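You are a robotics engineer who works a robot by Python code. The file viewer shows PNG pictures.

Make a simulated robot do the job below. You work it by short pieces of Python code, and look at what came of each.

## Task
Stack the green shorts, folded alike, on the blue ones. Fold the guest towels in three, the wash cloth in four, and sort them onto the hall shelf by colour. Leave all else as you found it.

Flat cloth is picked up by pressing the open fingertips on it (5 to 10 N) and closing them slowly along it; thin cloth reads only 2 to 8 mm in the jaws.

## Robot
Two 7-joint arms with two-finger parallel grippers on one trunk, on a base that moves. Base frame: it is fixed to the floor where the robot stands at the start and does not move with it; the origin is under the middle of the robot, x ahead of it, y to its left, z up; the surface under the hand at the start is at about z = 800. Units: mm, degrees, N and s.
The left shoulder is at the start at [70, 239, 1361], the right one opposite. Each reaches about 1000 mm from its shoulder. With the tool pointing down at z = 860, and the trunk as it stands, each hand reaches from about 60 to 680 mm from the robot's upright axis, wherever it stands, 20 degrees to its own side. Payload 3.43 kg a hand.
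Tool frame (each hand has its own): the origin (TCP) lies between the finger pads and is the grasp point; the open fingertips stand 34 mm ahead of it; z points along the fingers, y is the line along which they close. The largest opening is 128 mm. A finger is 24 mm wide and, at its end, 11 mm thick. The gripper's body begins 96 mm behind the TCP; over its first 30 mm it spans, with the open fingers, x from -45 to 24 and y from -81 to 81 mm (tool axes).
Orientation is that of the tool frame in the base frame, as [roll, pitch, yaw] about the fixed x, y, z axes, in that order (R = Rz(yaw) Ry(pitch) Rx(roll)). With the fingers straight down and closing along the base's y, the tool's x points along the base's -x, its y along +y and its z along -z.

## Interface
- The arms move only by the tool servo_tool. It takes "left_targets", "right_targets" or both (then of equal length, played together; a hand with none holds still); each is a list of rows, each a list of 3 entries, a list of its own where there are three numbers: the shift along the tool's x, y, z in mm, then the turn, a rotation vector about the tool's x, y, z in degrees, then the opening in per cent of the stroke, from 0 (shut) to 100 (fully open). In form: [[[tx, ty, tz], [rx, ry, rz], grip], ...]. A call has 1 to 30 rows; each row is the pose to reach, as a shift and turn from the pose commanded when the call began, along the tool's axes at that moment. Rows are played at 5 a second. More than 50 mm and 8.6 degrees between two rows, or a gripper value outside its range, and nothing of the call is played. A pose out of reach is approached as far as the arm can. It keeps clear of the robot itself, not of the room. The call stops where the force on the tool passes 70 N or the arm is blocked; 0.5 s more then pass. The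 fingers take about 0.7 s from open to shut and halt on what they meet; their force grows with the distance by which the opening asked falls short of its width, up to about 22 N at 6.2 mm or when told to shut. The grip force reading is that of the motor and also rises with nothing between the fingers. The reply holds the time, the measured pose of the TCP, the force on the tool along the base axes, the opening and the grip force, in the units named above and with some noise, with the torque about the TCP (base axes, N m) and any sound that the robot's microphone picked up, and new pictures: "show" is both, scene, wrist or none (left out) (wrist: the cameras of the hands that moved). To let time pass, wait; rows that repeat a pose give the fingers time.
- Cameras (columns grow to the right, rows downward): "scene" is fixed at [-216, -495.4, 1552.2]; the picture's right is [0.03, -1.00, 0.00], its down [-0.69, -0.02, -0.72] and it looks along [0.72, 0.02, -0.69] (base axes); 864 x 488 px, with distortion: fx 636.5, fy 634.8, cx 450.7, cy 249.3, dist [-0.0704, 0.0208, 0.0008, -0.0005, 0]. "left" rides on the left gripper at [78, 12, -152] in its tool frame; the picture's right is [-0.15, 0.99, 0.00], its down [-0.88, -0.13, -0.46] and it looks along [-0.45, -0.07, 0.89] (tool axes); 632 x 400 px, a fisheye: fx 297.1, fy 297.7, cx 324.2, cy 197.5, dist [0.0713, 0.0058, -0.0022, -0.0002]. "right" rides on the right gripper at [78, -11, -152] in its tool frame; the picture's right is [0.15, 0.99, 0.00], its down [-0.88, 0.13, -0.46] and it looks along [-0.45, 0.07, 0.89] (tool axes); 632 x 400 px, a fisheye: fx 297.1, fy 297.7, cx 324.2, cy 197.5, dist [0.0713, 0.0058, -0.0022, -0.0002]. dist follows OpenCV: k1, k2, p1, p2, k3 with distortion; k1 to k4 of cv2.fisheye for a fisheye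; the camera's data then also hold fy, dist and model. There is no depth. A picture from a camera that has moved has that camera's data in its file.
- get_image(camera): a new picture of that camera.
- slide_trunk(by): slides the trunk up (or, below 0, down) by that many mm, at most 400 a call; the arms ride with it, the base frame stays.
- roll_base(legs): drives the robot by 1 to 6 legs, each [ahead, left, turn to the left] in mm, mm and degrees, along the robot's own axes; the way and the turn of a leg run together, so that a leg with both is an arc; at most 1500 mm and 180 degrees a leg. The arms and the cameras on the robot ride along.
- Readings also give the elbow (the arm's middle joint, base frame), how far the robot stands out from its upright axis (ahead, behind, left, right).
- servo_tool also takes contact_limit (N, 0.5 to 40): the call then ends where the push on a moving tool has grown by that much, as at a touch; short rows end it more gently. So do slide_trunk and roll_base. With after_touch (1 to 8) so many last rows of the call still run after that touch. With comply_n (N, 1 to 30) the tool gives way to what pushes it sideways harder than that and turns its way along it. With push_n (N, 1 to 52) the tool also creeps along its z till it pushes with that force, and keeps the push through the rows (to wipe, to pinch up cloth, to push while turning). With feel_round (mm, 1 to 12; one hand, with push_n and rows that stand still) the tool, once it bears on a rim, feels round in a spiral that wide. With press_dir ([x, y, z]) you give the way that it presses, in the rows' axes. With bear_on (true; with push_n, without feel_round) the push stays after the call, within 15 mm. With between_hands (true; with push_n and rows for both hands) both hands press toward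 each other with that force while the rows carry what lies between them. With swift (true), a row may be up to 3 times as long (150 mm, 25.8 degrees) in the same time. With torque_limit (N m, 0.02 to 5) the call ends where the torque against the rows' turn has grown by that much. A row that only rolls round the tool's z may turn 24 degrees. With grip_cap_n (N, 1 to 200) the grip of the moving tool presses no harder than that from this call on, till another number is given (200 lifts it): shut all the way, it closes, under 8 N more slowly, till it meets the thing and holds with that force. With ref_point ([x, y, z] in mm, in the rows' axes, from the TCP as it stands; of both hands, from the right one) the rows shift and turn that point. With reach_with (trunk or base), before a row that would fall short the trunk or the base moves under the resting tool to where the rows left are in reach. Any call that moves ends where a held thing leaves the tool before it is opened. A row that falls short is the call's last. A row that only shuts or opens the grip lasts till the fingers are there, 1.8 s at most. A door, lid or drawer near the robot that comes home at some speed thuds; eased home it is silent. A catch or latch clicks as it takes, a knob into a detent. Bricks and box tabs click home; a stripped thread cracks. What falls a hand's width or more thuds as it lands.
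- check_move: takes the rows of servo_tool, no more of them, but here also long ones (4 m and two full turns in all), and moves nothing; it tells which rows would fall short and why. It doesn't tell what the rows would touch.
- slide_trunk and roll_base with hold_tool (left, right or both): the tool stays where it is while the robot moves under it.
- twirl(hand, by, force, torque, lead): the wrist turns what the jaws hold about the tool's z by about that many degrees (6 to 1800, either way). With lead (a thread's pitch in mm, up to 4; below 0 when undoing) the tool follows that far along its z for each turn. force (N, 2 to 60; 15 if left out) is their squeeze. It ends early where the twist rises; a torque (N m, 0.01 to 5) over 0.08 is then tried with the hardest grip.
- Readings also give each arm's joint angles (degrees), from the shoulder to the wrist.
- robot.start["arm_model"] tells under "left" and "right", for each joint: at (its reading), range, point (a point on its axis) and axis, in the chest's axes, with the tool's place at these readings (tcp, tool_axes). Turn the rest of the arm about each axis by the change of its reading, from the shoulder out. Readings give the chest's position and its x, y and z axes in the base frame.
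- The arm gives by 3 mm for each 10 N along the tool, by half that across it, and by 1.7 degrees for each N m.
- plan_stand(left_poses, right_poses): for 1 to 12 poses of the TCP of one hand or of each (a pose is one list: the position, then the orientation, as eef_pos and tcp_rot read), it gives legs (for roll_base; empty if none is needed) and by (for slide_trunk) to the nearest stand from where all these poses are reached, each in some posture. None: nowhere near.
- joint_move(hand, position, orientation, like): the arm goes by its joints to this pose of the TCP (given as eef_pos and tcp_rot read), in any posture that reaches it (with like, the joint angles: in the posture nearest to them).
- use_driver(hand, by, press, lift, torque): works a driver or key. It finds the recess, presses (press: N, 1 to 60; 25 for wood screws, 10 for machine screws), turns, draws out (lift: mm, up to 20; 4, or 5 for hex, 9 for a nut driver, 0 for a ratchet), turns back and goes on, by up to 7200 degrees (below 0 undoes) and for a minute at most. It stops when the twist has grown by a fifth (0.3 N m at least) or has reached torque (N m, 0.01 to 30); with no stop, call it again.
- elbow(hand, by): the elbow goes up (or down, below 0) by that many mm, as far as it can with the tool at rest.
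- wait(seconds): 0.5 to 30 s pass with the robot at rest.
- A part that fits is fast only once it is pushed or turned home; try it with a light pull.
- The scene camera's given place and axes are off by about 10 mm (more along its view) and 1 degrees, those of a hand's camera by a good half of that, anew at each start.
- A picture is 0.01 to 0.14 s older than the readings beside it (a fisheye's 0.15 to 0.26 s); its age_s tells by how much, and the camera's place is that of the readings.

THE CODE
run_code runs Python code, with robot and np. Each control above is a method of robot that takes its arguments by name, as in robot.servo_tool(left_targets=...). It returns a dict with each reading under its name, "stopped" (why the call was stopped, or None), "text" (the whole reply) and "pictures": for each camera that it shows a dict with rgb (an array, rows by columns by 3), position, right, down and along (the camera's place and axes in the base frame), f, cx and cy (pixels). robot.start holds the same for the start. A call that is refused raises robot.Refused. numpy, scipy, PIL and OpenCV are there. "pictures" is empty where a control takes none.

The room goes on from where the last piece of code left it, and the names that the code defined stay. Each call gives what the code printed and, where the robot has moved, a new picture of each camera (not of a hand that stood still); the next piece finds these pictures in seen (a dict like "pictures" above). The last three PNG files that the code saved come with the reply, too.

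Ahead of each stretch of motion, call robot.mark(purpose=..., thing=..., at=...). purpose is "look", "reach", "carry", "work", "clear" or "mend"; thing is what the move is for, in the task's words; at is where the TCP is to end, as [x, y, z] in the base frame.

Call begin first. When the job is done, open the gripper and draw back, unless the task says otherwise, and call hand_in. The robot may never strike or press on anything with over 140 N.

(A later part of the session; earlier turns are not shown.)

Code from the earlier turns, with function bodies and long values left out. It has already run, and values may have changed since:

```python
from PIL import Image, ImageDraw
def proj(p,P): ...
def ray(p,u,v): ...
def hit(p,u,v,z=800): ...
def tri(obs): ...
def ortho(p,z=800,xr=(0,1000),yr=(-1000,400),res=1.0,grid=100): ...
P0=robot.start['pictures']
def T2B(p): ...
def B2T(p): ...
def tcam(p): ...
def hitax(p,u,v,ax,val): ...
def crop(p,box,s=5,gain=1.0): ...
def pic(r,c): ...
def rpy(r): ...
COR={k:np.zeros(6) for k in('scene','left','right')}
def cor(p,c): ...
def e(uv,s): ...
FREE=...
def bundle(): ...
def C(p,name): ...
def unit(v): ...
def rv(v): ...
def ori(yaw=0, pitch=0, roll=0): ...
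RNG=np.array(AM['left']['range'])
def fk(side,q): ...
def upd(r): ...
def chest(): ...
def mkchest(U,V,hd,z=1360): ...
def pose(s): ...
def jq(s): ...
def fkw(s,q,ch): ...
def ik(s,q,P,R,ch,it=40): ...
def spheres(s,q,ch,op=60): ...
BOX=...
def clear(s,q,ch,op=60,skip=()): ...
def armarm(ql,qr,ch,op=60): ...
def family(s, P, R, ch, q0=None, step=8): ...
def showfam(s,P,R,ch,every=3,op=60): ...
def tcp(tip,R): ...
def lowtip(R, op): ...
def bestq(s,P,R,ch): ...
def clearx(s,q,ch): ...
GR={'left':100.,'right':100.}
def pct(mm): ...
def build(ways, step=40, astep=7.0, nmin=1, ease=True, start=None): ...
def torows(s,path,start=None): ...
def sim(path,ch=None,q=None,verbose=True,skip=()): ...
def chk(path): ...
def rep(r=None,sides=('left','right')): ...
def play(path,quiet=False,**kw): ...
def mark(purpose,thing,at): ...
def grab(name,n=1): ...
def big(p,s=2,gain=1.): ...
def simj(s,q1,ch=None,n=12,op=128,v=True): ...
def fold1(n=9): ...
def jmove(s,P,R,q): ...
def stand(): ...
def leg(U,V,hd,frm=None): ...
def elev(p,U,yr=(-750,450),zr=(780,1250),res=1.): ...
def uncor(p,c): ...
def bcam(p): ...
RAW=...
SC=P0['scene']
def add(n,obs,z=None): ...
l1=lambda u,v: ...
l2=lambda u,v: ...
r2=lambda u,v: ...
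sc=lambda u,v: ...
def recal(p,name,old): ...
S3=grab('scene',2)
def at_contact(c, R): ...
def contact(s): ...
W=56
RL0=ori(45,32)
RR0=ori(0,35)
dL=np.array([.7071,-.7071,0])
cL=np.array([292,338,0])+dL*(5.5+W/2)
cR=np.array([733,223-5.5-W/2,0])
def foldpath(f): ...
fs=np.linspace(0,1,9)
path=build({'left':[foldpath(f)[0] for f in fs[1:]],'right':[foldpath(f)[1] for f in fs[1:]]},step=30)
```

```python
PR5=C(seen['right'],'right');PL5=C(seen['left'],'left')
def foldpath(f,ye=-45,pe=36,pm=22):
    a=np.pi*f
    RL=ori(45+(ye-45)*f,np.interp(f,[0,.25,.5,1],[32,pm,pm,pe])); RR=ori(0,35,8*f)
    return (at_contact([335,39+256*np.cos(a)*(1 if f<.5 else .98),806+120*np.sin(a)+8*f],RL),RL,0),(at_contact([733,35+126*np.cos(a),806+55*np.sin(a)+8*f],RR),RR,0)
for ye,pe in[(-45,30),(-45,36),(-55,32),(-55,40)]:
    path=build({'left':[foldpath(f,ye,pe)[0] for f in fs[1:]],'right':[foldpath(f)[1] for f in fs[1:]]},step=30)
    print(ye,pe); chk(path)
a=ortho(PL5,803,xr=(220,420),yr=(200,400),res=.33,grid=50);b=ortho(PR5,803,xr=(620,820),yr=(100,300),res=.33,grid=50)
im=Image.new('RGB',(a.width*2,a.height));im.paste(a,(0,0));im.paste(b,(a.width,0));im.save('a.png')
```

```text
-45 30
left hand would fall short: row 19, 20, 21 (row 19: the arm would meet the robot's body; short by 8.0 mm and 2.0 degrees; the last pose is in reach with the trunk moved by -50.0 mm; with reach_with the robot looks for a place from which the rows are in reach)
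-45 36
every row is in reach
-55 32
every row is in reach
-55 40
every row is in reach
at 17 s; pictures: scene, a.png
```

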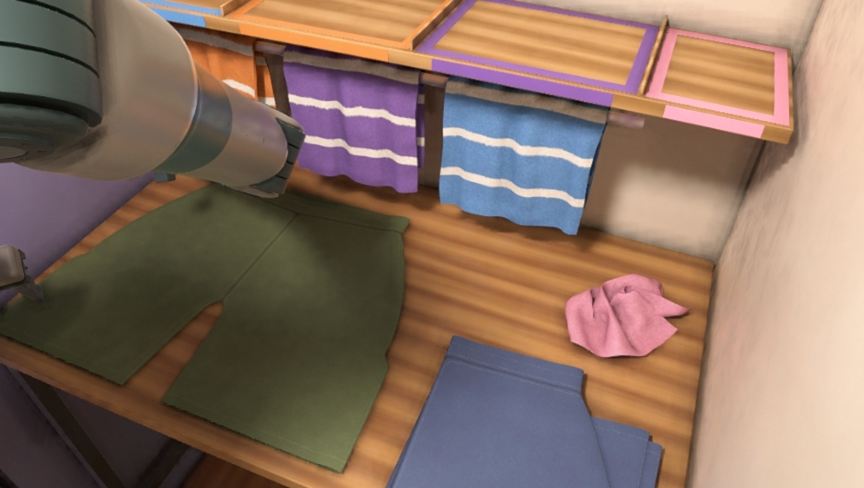

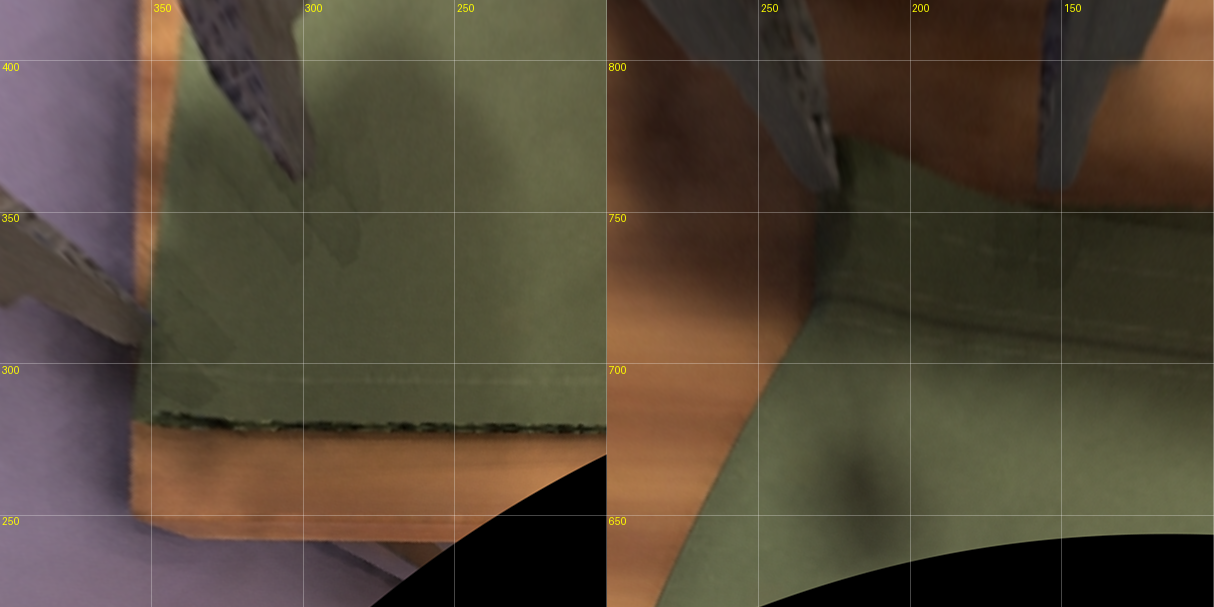

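```python
mark('reach','green shorts',at_contact(cL+[0,0,803],RL0))
path=build({'left':[(at_contact(cL+[0,0,796],RL0),RL0,pct(W))],'right':[(at_contact(cR+[0,0,796],RR0),RR0,pct(W))]},step=4,ease=False)
r=play(path,contact_limit=3); print(contact('left'),contact('right'))
```

```text
STOPPED stopped in row 7 (right hand): the force on the tool changed by as much as was asked; the commanded pose now lies on the row's line, as far along as the tool got
left tcp [308.2 308.  838.9] tip [321.1 320.7 810.1] F [ 0.8 -0.1 -0.1] op 55.5 gf 0.1 q [ -4.   4. -28. 109. -20. -80.  42.] elb [-119.  203.  989.] (18, 'lwall', 'finger')
right tcp [723.5 189.3 839. ] tip [743.1 189.4 811.2] F [-0.1 -1.1  1.9] op 56.0 gf 0.2 q [ 46.  12. -61.  54.  10. -66.  79.] elb [ 440.  -99. 1133.] (20, 'rail', 'body')
left joints allow a turn about the tool's z of: [320.0, -40.0]
right joints allow a turn about the tool's z of: [130.0, -290.0]
stopped in row 7 (right hand): the force on the tool changed by as much as was asked; the commanded pose now lies on the row's line, as far along as the tool got
[313.86874828 313.51842827 803.72111559] [733.23759862 189.31642916 804.28284658]
at 19 s; pictures: scene, right, left
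```

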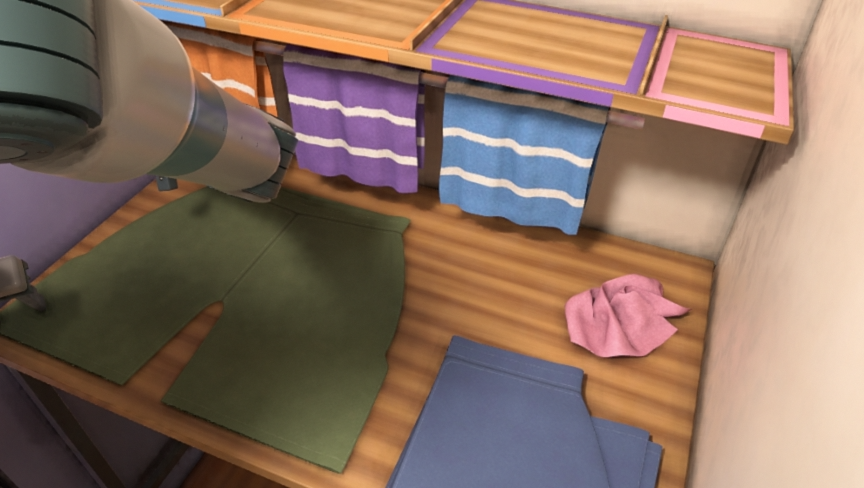

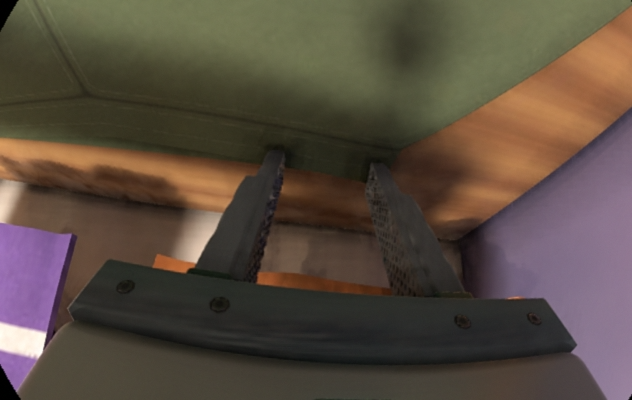

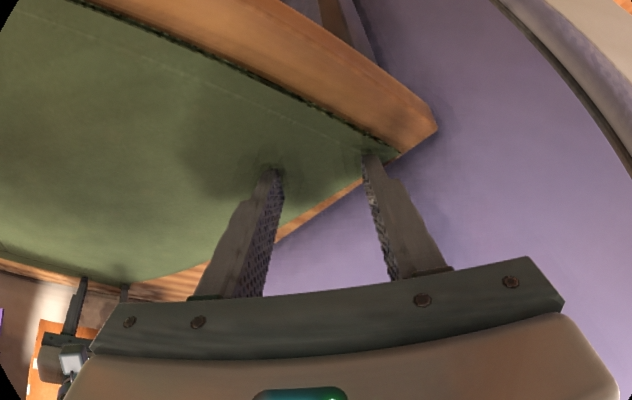

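```python
def pinch(shifts,push=7,pre=4,n=8,post=2,**kw):
    # shifts: side -> table-frame vector by which the hand moves while it shuts
    path={};pd=[]
    for s,d in shifts.items():
        P,R=pose(s); g=GR[s]; d=np.array(d,float)
        path[s]=[(P,R,g)]*pre+[(P+d*k/n,R,g*(1-k/n)) for k in range(1,n+1)]+[(P+d,R,0)]*post
        pd.append(R.T@[0,0,-1.])
    pd=unit(np.mean(pd,0))
    return play(path,push_n=push,press_dir=[round(float(x),3) for x in pd],**kw)
mark('work','green shorts',pose('left')[0]+dL*26)
r=pinch({'left':dL*26,'right':[0,-26,0]}); print(contact('left'),contact('right'))
big(grab('left'),2,1.4).save('a.png');big(grab('right'),2,1.8).save('b.png')
```

```text
left tcp [326.9 290.4 836.9] tip [339.7 303.3 808.2] F [-1.4  1.   6.4] op 4.0 gf 21.6 q [ -3.   0. -29. 106. -23. -79.  43.] elb [-99. 190. 992.] (49, 'lwall', 'body')
right tcp [722.4 164.5 838.3] tip [742.  164.8 810.5] F [-1.4  1.7  8.2] op 6.7 gf 9.0 q [ 44.  15. -61.  59.  10. -67.  79.] elb [ 442. -128. 1126.] (21, 'rail', 'body')
left joints allow a turn about the tool's z of: [320.0, -30.0]
right joints allow a turn about the tool's z of: [130.0, -290.0]
[332.59989191 296.10174362 801.76292899] [732.2167042  164.85626652 803.60140902]
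at 23 s; pictures: scene, right, left, a.png, b.png
```

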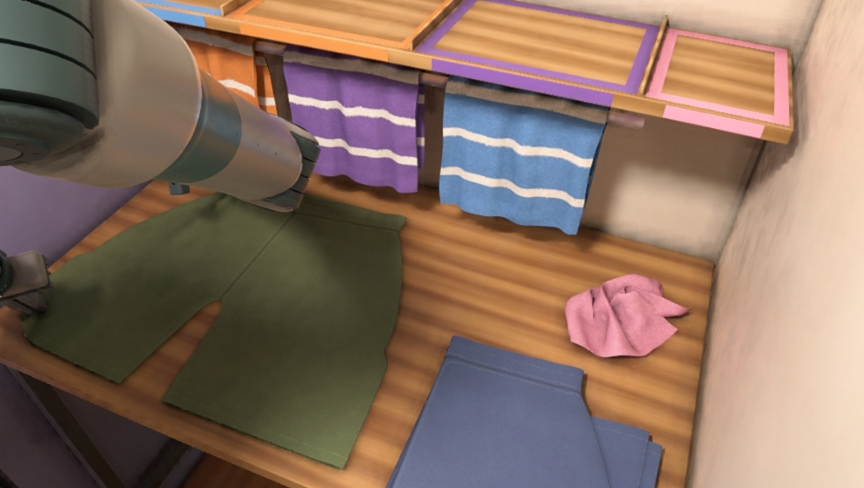

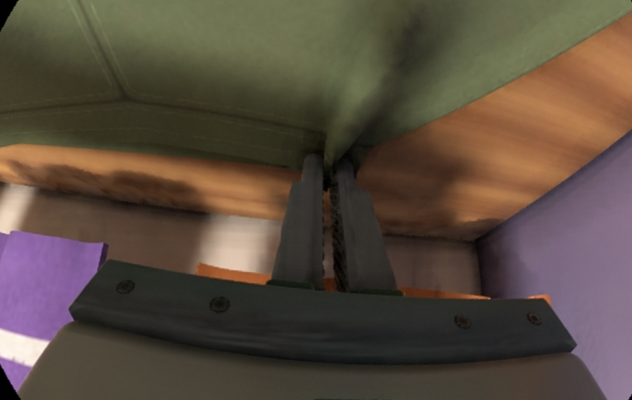

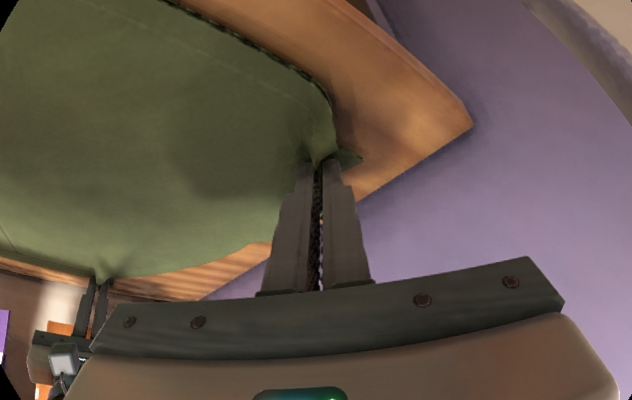

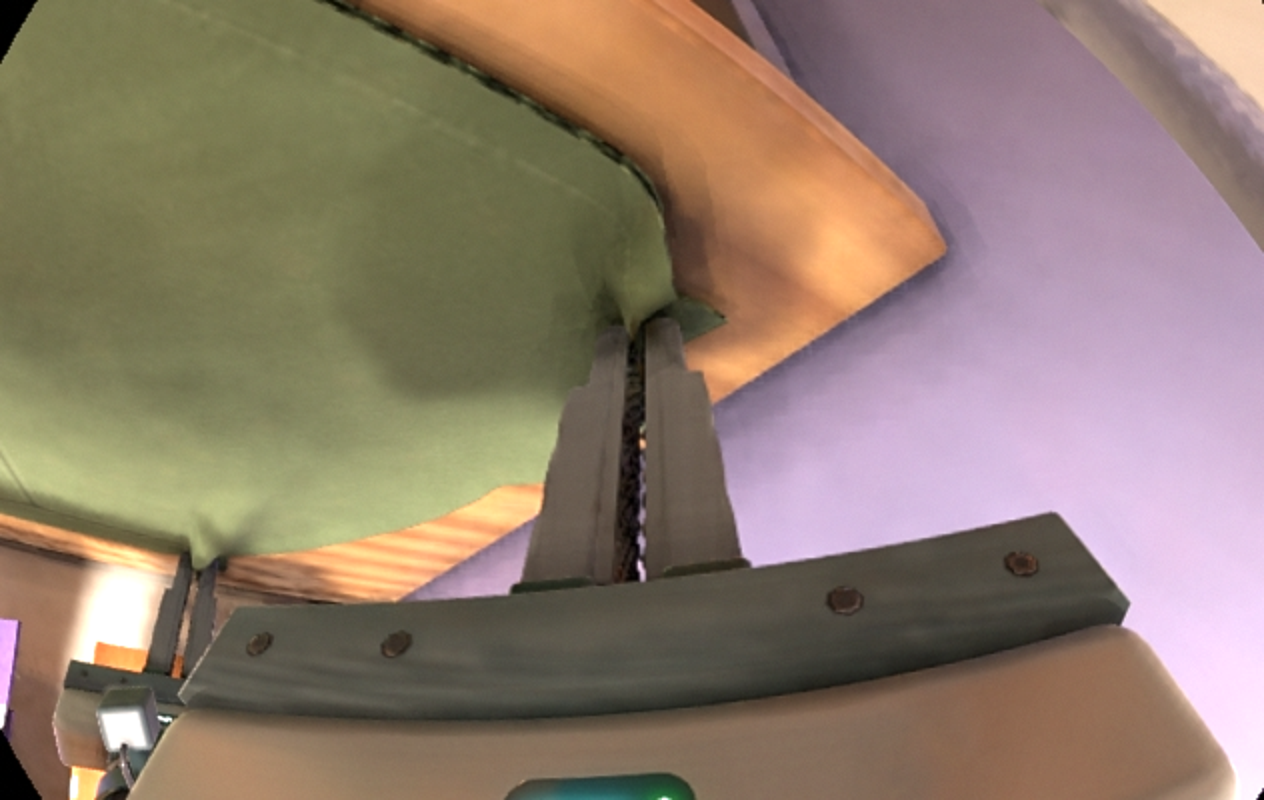

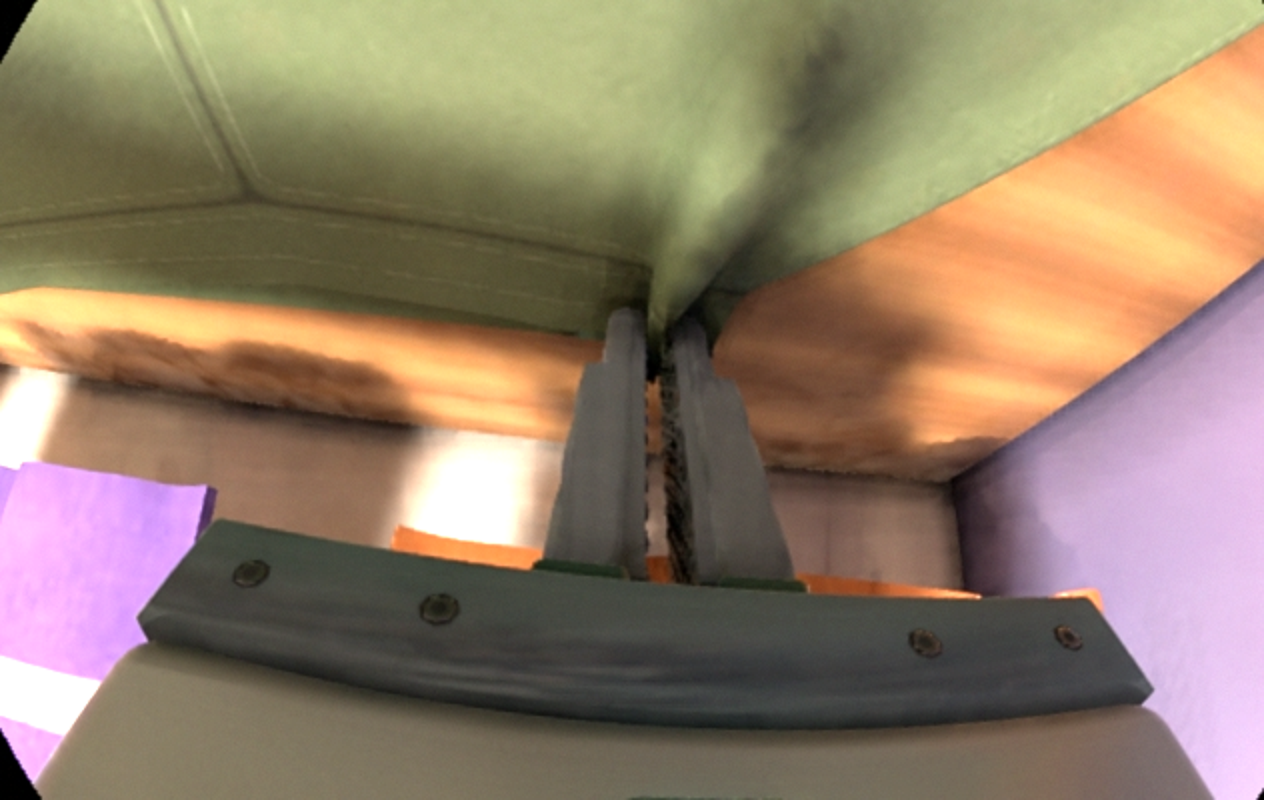

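```python
pr=C(seen['right'],'right'); ps=C(seen['scene'],'scene')
print('junction',hit(pr,123,99.5,803).round(),'crotch',hit(ps,220,301,803).round(),'wr',hit(ps,406,217,805).round(),'hr',hit(ps,344.5,469,803).round())
def foldpath(f):
    a=np.pi*f
    RL=ori(45-95*f,np.interp(f,[0,.25,.5,1],[32,22,22,35])); RR=ori(0,35,8*f)
    return (at_contact([333,40+256*np.cos(a)*(1 if f<.5 else .98),806+120*np.sin(a)+8*f],RL),RL,0),(at_contact([732,40+125*np.cos(a),806+55*np.sin(a)+8*f],RR),RR,0)
f1=[.08,.17,.26,.35]
path=build({'left':[foldpath(f)[0] for f in f1],'right':[foldpath(f)[1] for f in f1]},step=25)
sim(path)
mark('work','green shorts',foldpath(1)[0][0])
r=play(path)
big(grab('left'),2,1.4).save('a.png');big(grab('right'),2,1.8).save('b.png')
```

```text
junction [694.  39. 803.] crotch [461.  38. 803.] wr [ 755. -155.  805.] hr [ 277. -279.  803.]
 sim left 9 rows err 0 clear (42, 'lwall', 'body', 1) q [   5.   -2.  -42.  121.   -7. -106.   19.] elb [-39. 194. 996.]
 sim right 9 rows err 0 clear (16, 'rail', 'body', 5) q [ 41.  28. -58.  79.  15. -73.  77.] elb [ 458. -225. 1136.]
 arms (179, 'body', 'fore', 8)
left tcp [332.6 155.6 950.2] tip [345.1 158.1 918.7] F [0.9 0.3 0. ] op 3.9 gf 22.1 q [   4.   -2.  -42.  122.   -7. -106.   20.] elb [-42. 197. 993.] (92, 'lwall', 'elbow')
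right tcp [724.5  93.9 887.6] tip [743.8  95.4 859.6] F [-0.8  0.1  0.2] op 5.3 gf 22.1 q [ 40.  28. -57.  79.  14. -74.  77.] elb [ 457. -225. 1130.] (18, 'rail', 'body')
left joints allow a turn about the tool's z of: [310.0, -20.0]
right joints allow a turn about the tool's z of: [150.0, -300.0]
at 25 s; pictures: scene, right, left, a.png, b.png
```

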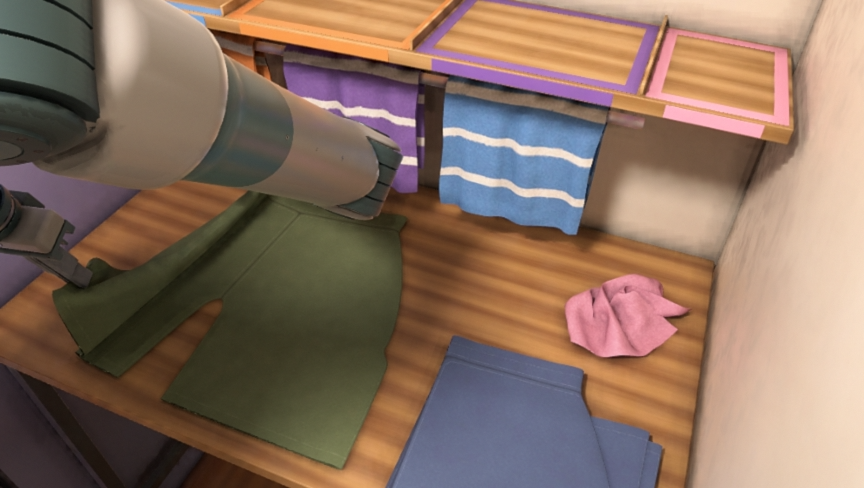

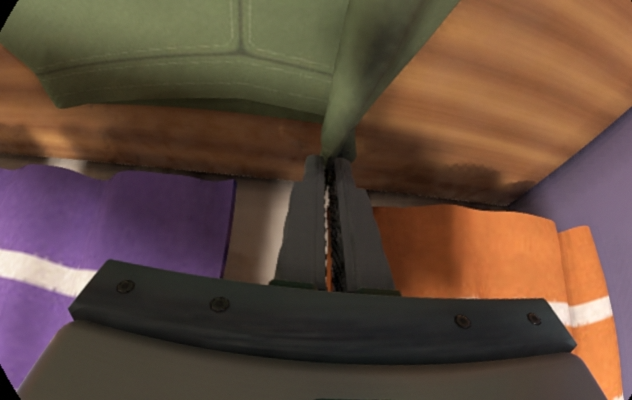

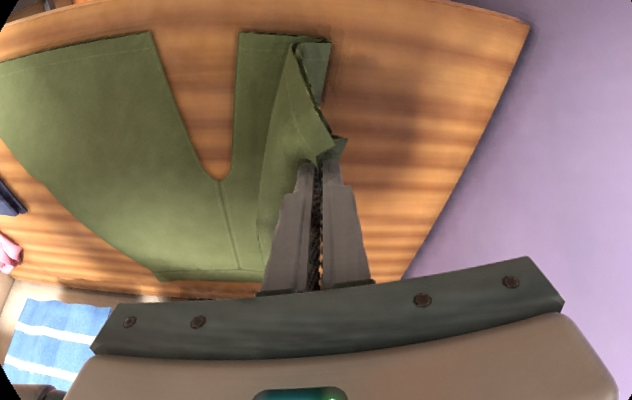

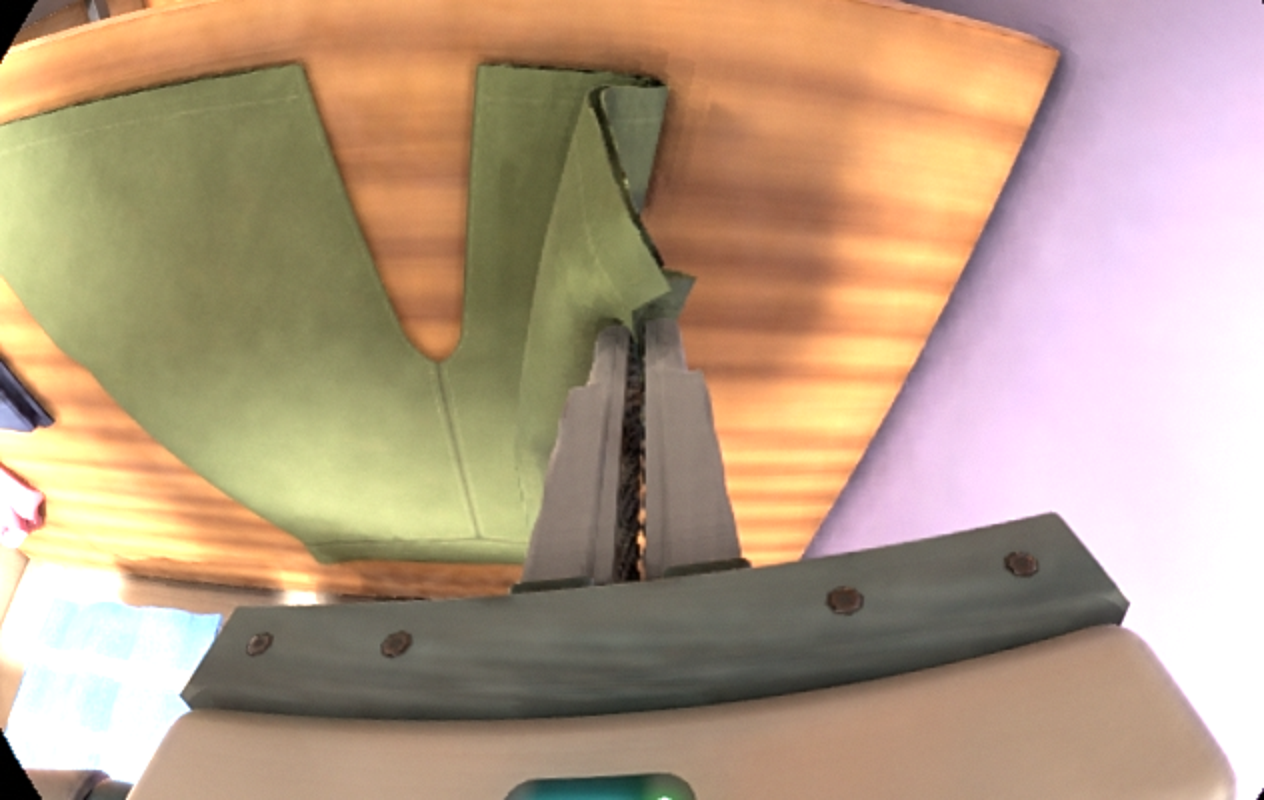

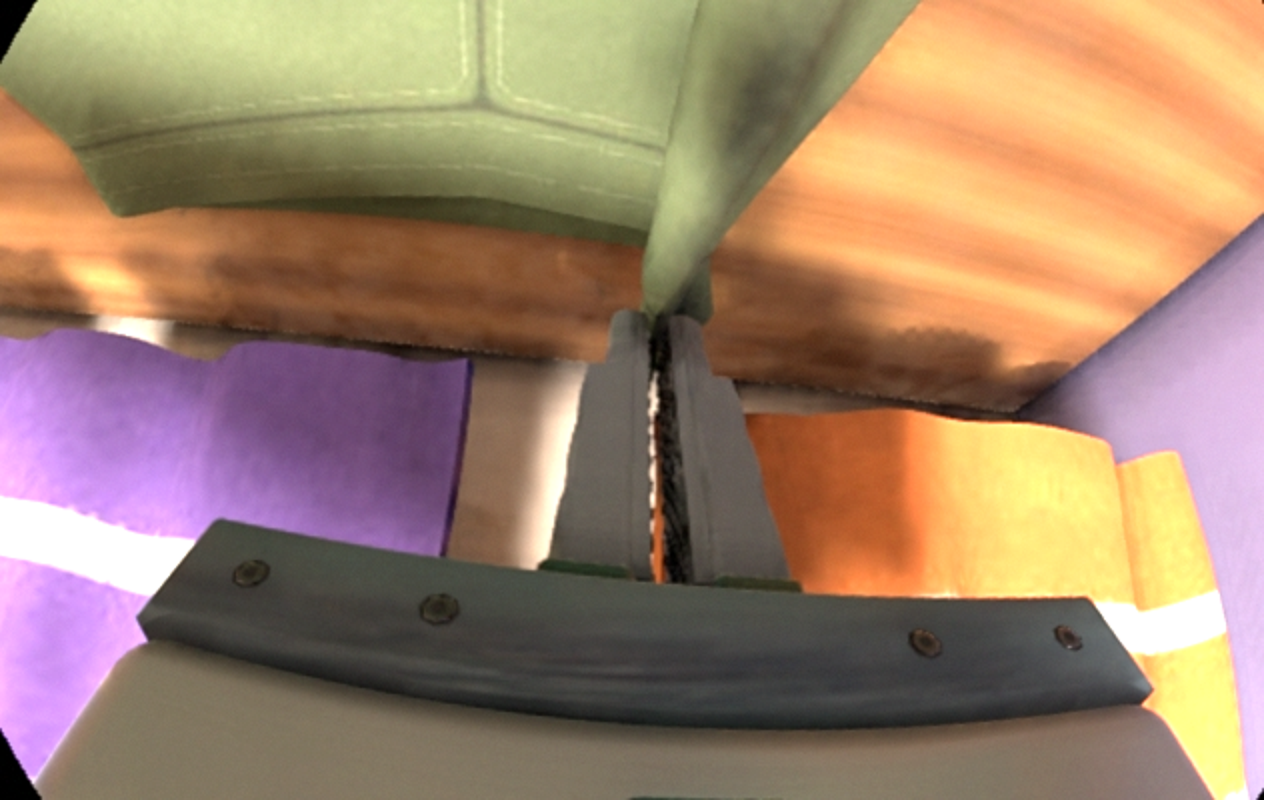

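```python
f1=[.45,.55,.65,.75,.85,.93,1.]
path=build({'left':[foldpath(f)[0] for f in f1],'right':[foldpath(f)[1] for f in f1]},step=30)
sim(path); c=chk(path)
if 'every row' in c['text']:
    r=play(path); print(contact('left'),contact('right'))
    big(grab('left'),2,1.2).save('a.png');big(grab('right'),2,1.5).save('b.png')
```

```text
sim left 15 rows err 0 clear (96, 'lwall', 'elbow', 0) q [  8. -10. -76.  89.   8. -66.  -4.] elb [   4.  141. 1009.]
 sim right 15 rows err 0 clear (13, 'rail', 'body', 13) q [ 26.  48. -53.  89.  18. -54.  77.] elb [ 424. -395. 1156.]
 arms (138, 'wrist', 'upper', 9)
every row is in reach
STOPPED stopped in row 1 (left hand): the arm was blocked (forearm on something outside); the commanded pose is now the measured one
left tcp [330.3 153.  948.4] tip [342.7 155.5 916.8] F [ 1.   1.1 -0.6] op 4.0 gf 21.8 q [  29.   15.  -70.  122.   15. -103.   57.] elb [  30.  372. 1053.] (-82, 'lwall', 'elbow')
right tcp [724.2  94.1 887.3] tip [743.5  95.6 859.3] F [-0.8 -0.3 -0.6] op 5.3 gf 22.0 q [ 40.  28. -57.  80.  14. -74.  77.] elb [ 461. -226. 1129.] (18, 'rail', 'body')
left joints allow a turn about the tool's z of: [310.0, -120.0]
right joints allow a turn about the tool's z of: [150.0, -300.0]
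the left forearm leant on something, up to 30 N
stops so far: 1
stopped in row 1 (left hand): the arm was blocked (forearm on something outside); the commanded pose is now the measured one
[331.7603637  153.26061518 912.37506786] [733.59469177  95.56731405 852.52378756]
at 28 s; pictures: scene, a.png, b.png
```

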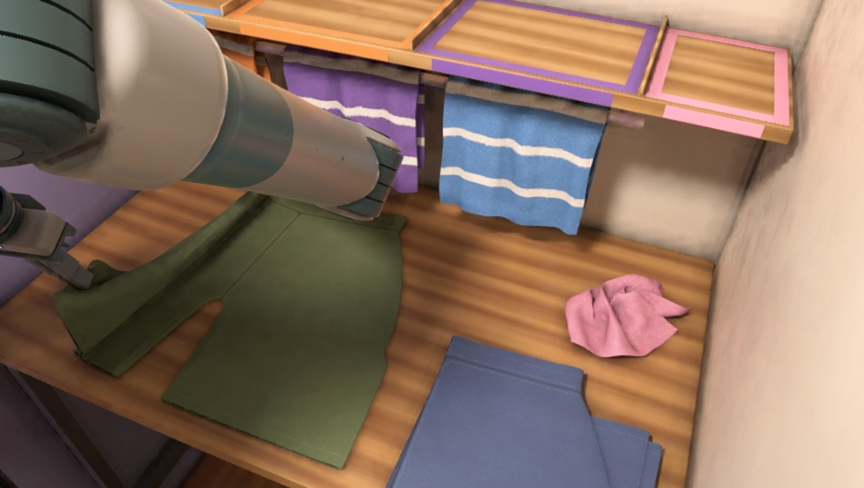

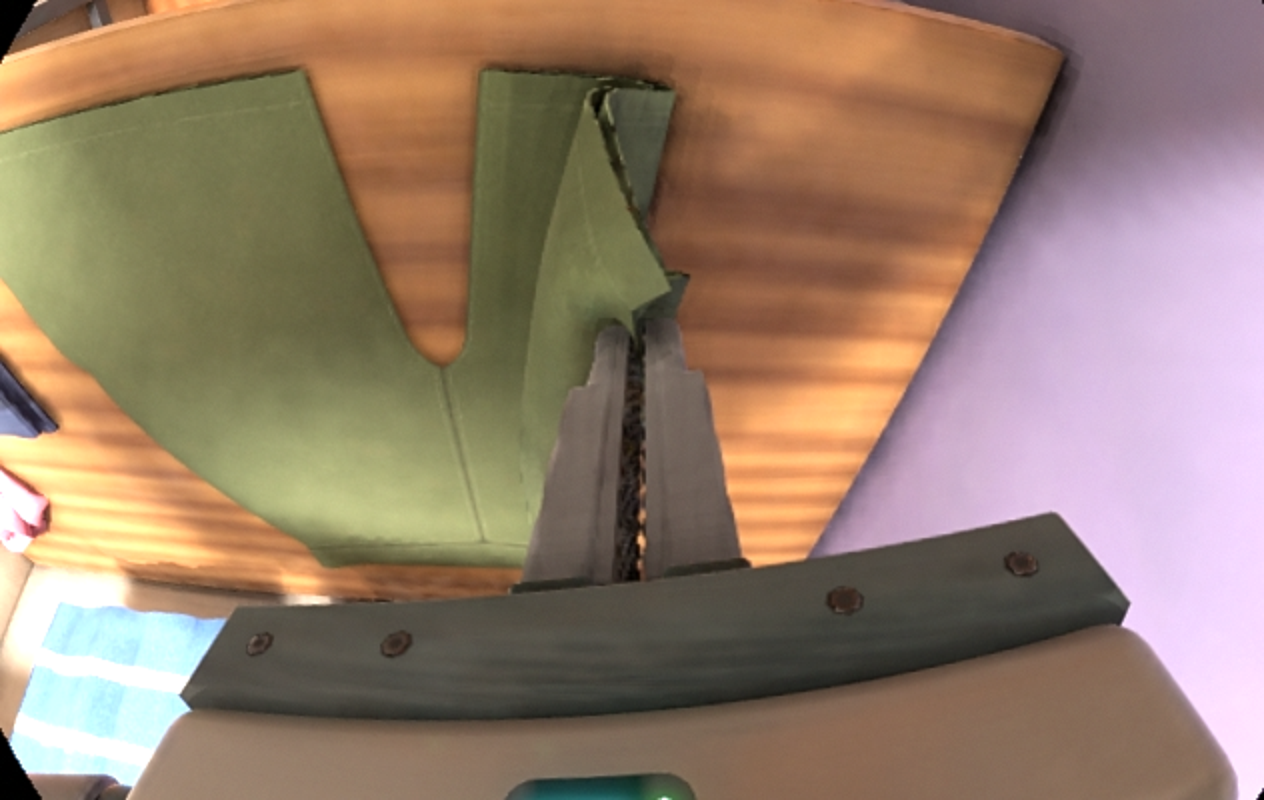

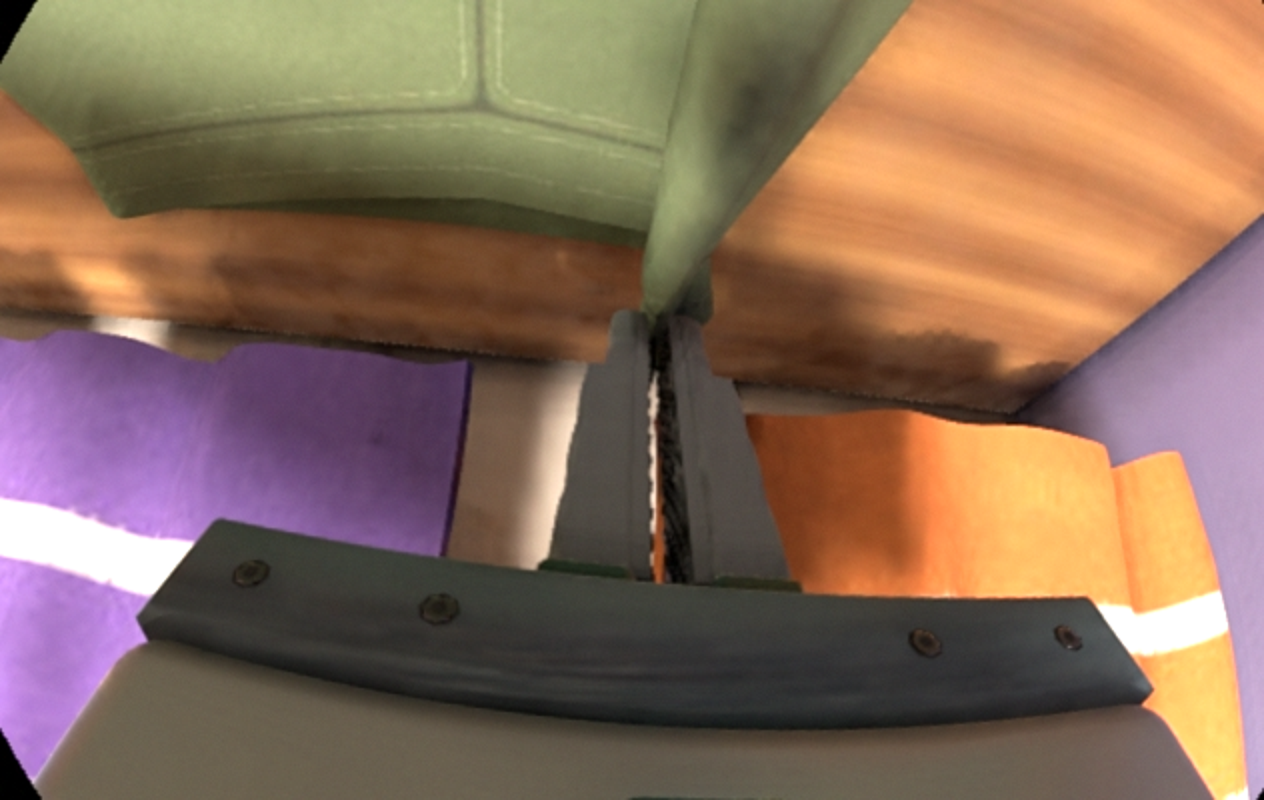

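```python
P,R=pose('right')
mark('mend','green shorts',P+[-10,-120,-22])
r=play(build({'right':[(P+[-10,-8,-22],R,0)]},step=15,ease=False))
s=stand()
r=upd(robot.roll_base(legs=[leg(s[0],s[1]-110,s[2])])); rep(r); print(stand(),contact('left'),contact('right'))
```

```text
right tcp [713.  88. 868.] tip [732.2  89.2 840. ] F [-0.   0.4 -0.5] op 5.3 gf 21.8 q [ 38.  28. -57.  79.  12. -72.  78.] elb [ 446. -230. 1122.] (28, 'rail', 'body')
right joints allow a turn about the tool's z of: [150.0, -300.0]
stops so far: 1
left tcp [329.8  45.7 948.4] tip [342.2  48.  916.8] F [0.1 0.7 0.1] op 4.0 gf 21.7 q [  29.   15.  -70.  122.   15. -103.   57.] elb [  30.  265. 1054.] (17, 'lwall', 'elbow')
right tcp [713.5 -20.2 865.9] tip [732.8 -19.  837.9] F [-1.3 -0.1 -0.4] op 5.3 gf 21.6 q [ 38.  28. -57.  79.  12. -72.  78.] elb [ 446. -341. 1121.] (29, 'rail', 'body')
stops so far: 1
[ -42.54075892 -156.87665164   31.6       ] [331.32772267  45.80492854 912.37550059] [722.89629754 -18.97503084 831.11803453]
at 32 s; pictures: scene, right, left
```

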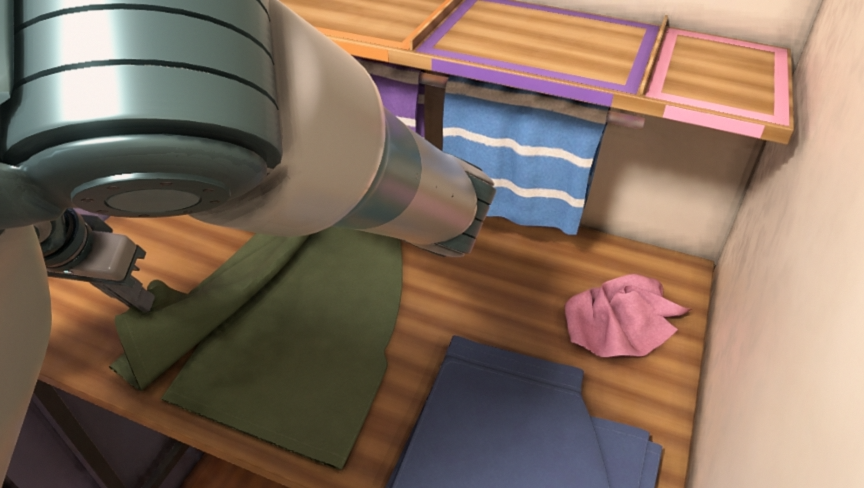

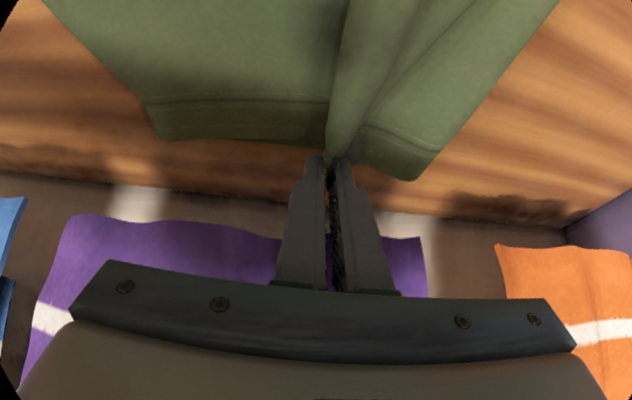

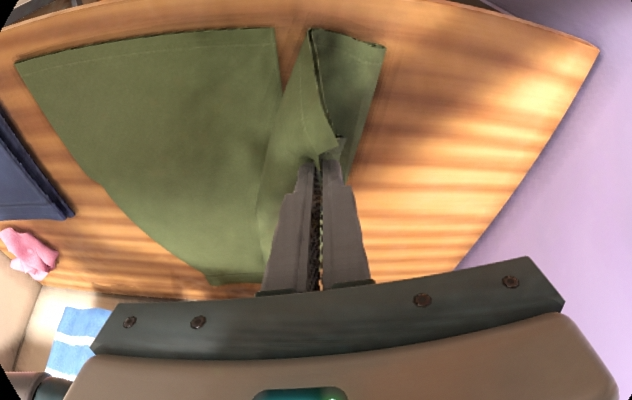

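```python
def trunkc(s,q):
    sp=spheres(s,q,(np.zeros(3),np.eye(3))); sp=sp[3:]; m=sp[:,2]<-120
    d=np.hypot(sp[:,0],sp[:,1])-sp[:,3]-125
    return round(d[m].min()) if m.any() else 200
def lim(q): return round(np.min(np.minimum(q-RNG[:,0],RNG[:,1]-q)))
def sim(path,ch=None,q=None,verbose=True,skip=()):
    ch=ch or chest(); q0={s:jq(s) for s in('left','right')}; q0.update(q or {}); q=q0
    N=len(next(iter(path.values()))); worst={s:(1e9,) for s in path}; err={s:0 for s in path}; aa=(1e9,); tr={s:999 for s in path}; lm={s:999 for s in path}
    for i in range(N):
        for s in path:
            P,R,g=path[s][i]; q[s],e_=ik(s,q[s],P,R,ch); err[s]=max(err[s],e_)
            c=clear(s,q[s],ch,g*1.28,skip); tr[s]=min(tr[s],trunkc(s,q[s])); lm[s]=min(lm[s],lim(q[s]))
            if c[0]<worst[s][0]: worst[s]=c+(i,)
        c=armarm(q['left'],q['right'],ch,40)
        if c[0]<aa[0]: aa=c+(i,)
    if verbose:
        for s in path: print(' sim',s,N,'rows err',round(err[s]),'clear',worst[s],'trunk',tr[s],'lim',lm[s],'q',q[s].round(),'elb',fkw(s,q[s],ch)[0][3].round())
        print(' arms',aa)
    global SIMOK
    SIMOK=dict(err=max(err.values()),clear=min(w[0] for w in worst.values()),trunk=min(tr.values()),lim=min(lm.values()),arms=aa[0])
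    return q
def WL(c,y,p): R=ori(y,p); return (at_contact(c,R),R,0)
def WR(c,r_): R=ori(0,35,r_); return (at_contact(c,R),R,0)
path=build({'left':[WL([333,-50,915],-12,22),WL([333,-140,885],-30,22),WL([333,-198,845],-42,22),WL([333,-212,820],-45,22)],
            'right':[WR([724,-35,832],4),WR([728,-60,830],6),WR([731,-80,824],8),WR([732,-86,818],8)]},step=28)
sim(path); c=chk(path)
```

```text
sim left 12 rows err 0 clear (22, 'lwall', 'elbow', 0) trunk 87 lim 13 q [ 33.  -4. -93.  96.  25. -77.  22.] elb [ 117.  154. 1060.]
 sim right 12 rows err 0 clear (13, 'rail', 'body', 10) trunk 187 lim 44 q [ 33.  37. -55.  83.  16. -60.  76.] elb [ 439. -415. 1129.]
 arms (141, 'body', 'fore', 9)
every row is in reach
at 32 s; pictures: scene
```

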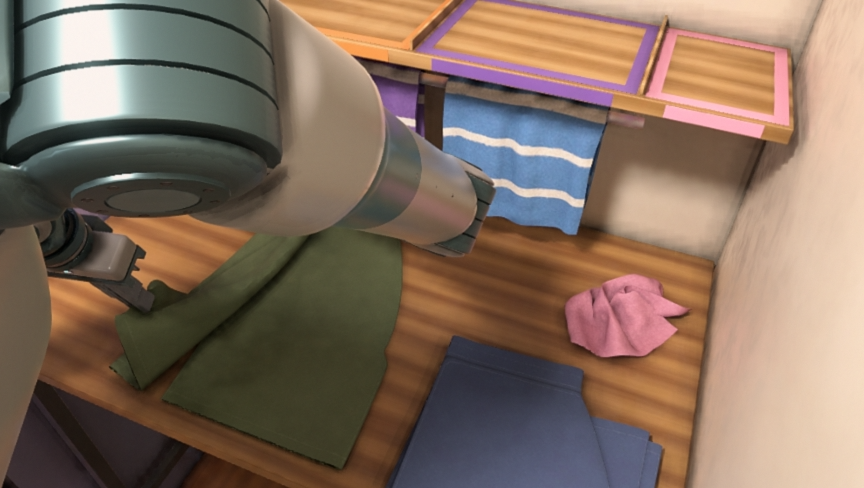

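```python
mark('work','green shorts',path['left'][-1][0])
r=play(path); print(contact('left'),contact('right'))
pl=grab('left');pr=grab('right')
big(pl,2,1.2).save('a.png');big(pr,2,1.5).save('b.png')
```

```text
left tcp [ 333.2 -212.4  854.6] tip [ 342.5 -221.3  823.1] F [ 2.6  0.5 -0.2] op 3.9 gf 22.8 q [ 32.  -4. -93.  97.  24. -77.  22.] elb [ 114.  151. 1057.] (134, 'lwall', 'elbow')
right tcp [721.7 -92.6 852.2] tip [741.1 -88.  824.7] F [-2.8 -0.4  0.1] op 5.3 gf 22.0 q [ 32.  37. -54.  85.  15. -62.  77.] elb [ 437. -418. 1121.] (20, 'rail', 'body')
left joints allow a turn about the tool's z of: [250.0, -70.0]
right joints allow a turn about the tool's z of: [140.0, -310.0]
stops so far: 1
[ 334.58365626 -213.49917618  818.58674219] [731.28483773 -88.00436716 817.75693773]
at 35 s; pictures: scene, right, left, a.png, b.png
```

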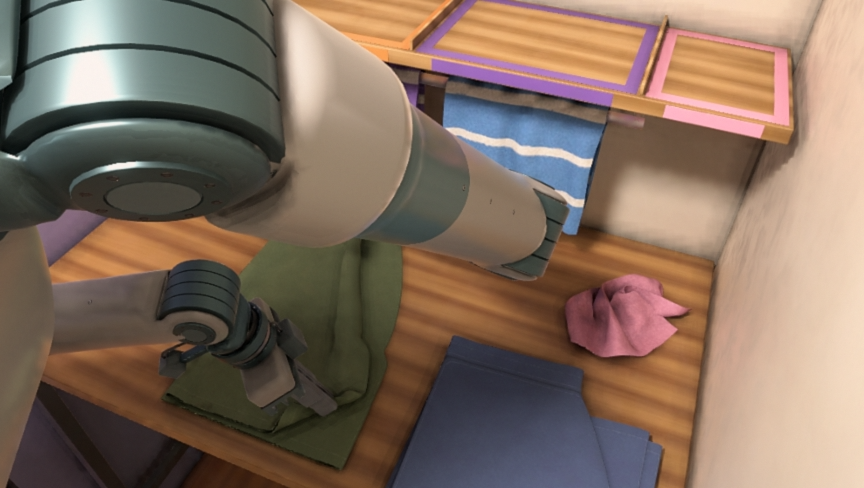

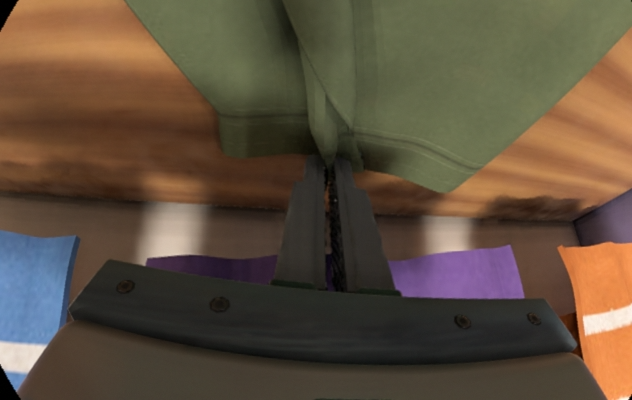

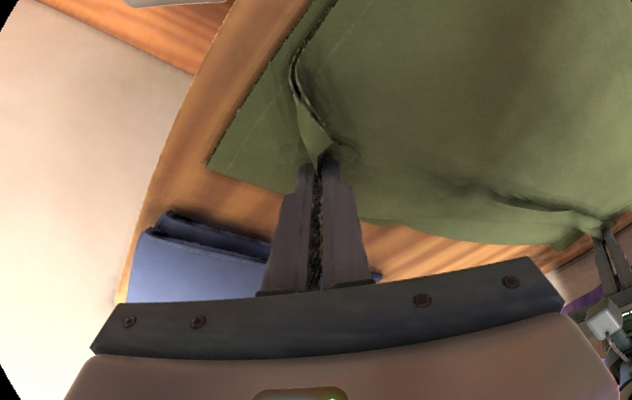

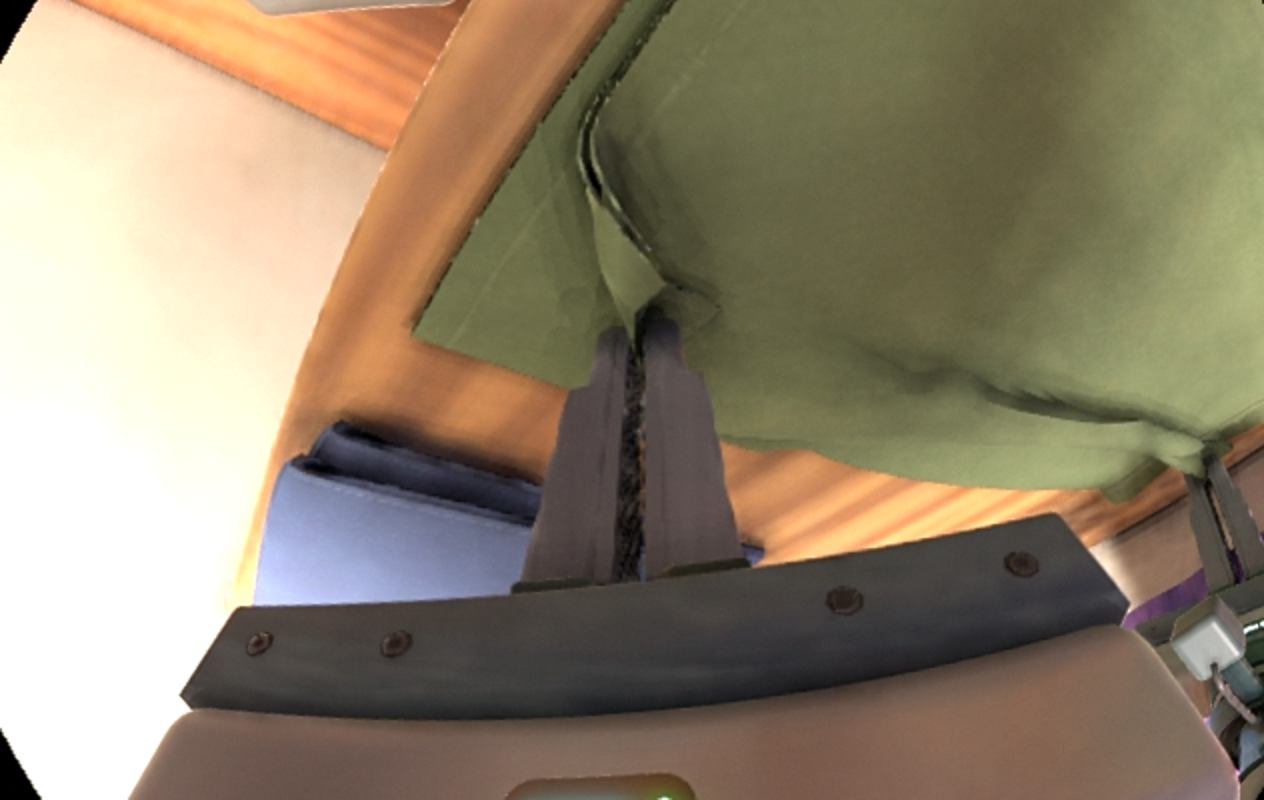

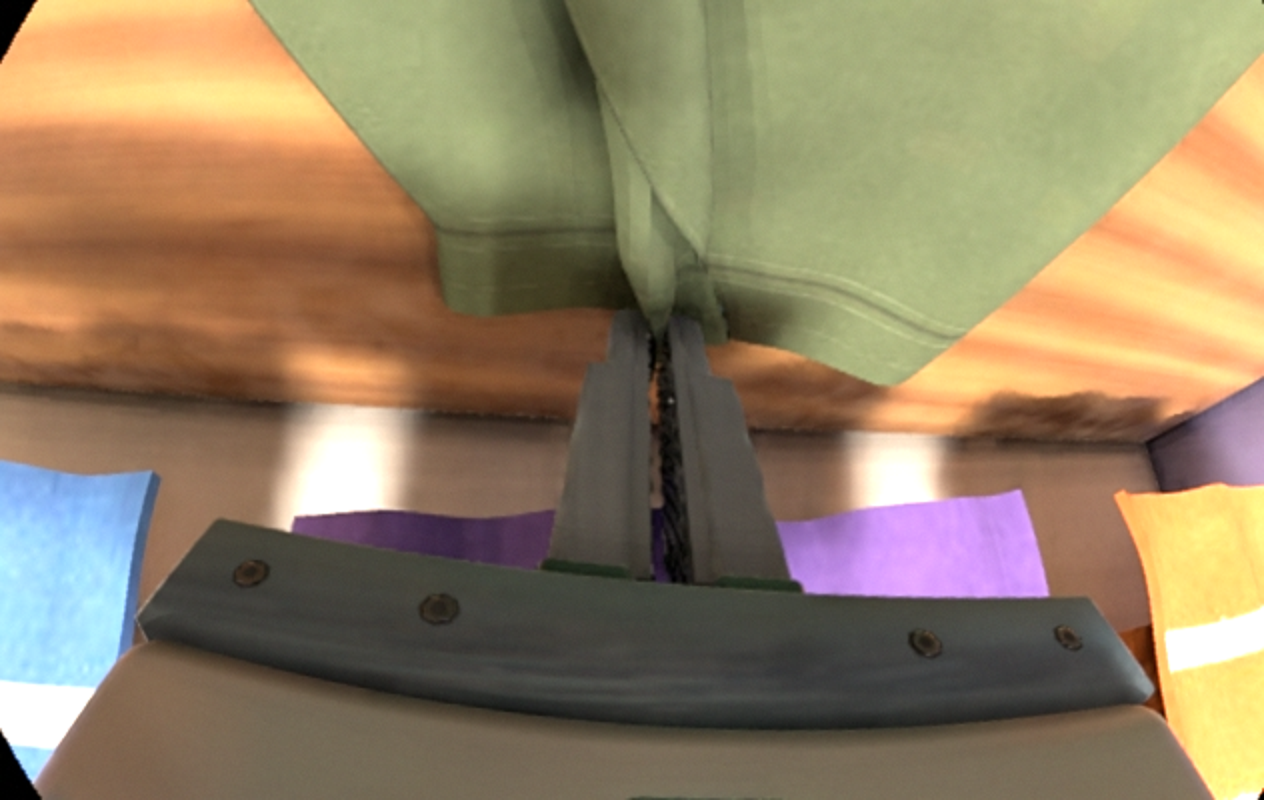

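```python
dO=np.array([-.7071,-.7071,0])
PLn,RLn=pose('left');PRn,RRn=pose('right')
mark('clear','green shorts',PLn+dO*25)
path=build({'left':[(PLn+dO*22+[0,0,-2],RLn,pct(44))],'right':[(PRn+[0,-22,1],RRn,pct(44))]},step=6,ease=False)
r=play(path); print(contact('left'),contact('right'))
pl=grab('left');pr=grab('right')
big(pl,2,1.2).save('a.png');big(pr,2,1.5).save('b.png')
```

```text
left tcp [ 315.8 -229.   852. ] tip [ 325.  -237.9  820.5] F [-1.   0.3  0.9] op 43.7 gf 0.1 q [ 31.  -4. -94.  97.  22. -78.  24.] elb [ 108.  145. 1054.] (135, 'table', 'body')
right tcp [ 722.4 -113.6  853.3] tip [ 741.6 -109.   825.6] F [-0.1  0.5  0.5] op 43.9 gf 0.1 q [ 31.  39. -54.  86.  16. -61.  76.] elb [ 435. -436. 1130.] (18, 'rail', 'body')
left joints allow a turn about the tool's z of: [240.0, -60.0]
right joints allow a turn about the tool's z of: [140.0, -310.0]
stops so far: 1
[ 317.14198336 -230.03670141  815.98376721] [ 731.72900868 -108.98099731  818.79733107]
at 36 s; pictures: scene, right, left, a.png, b.png
```

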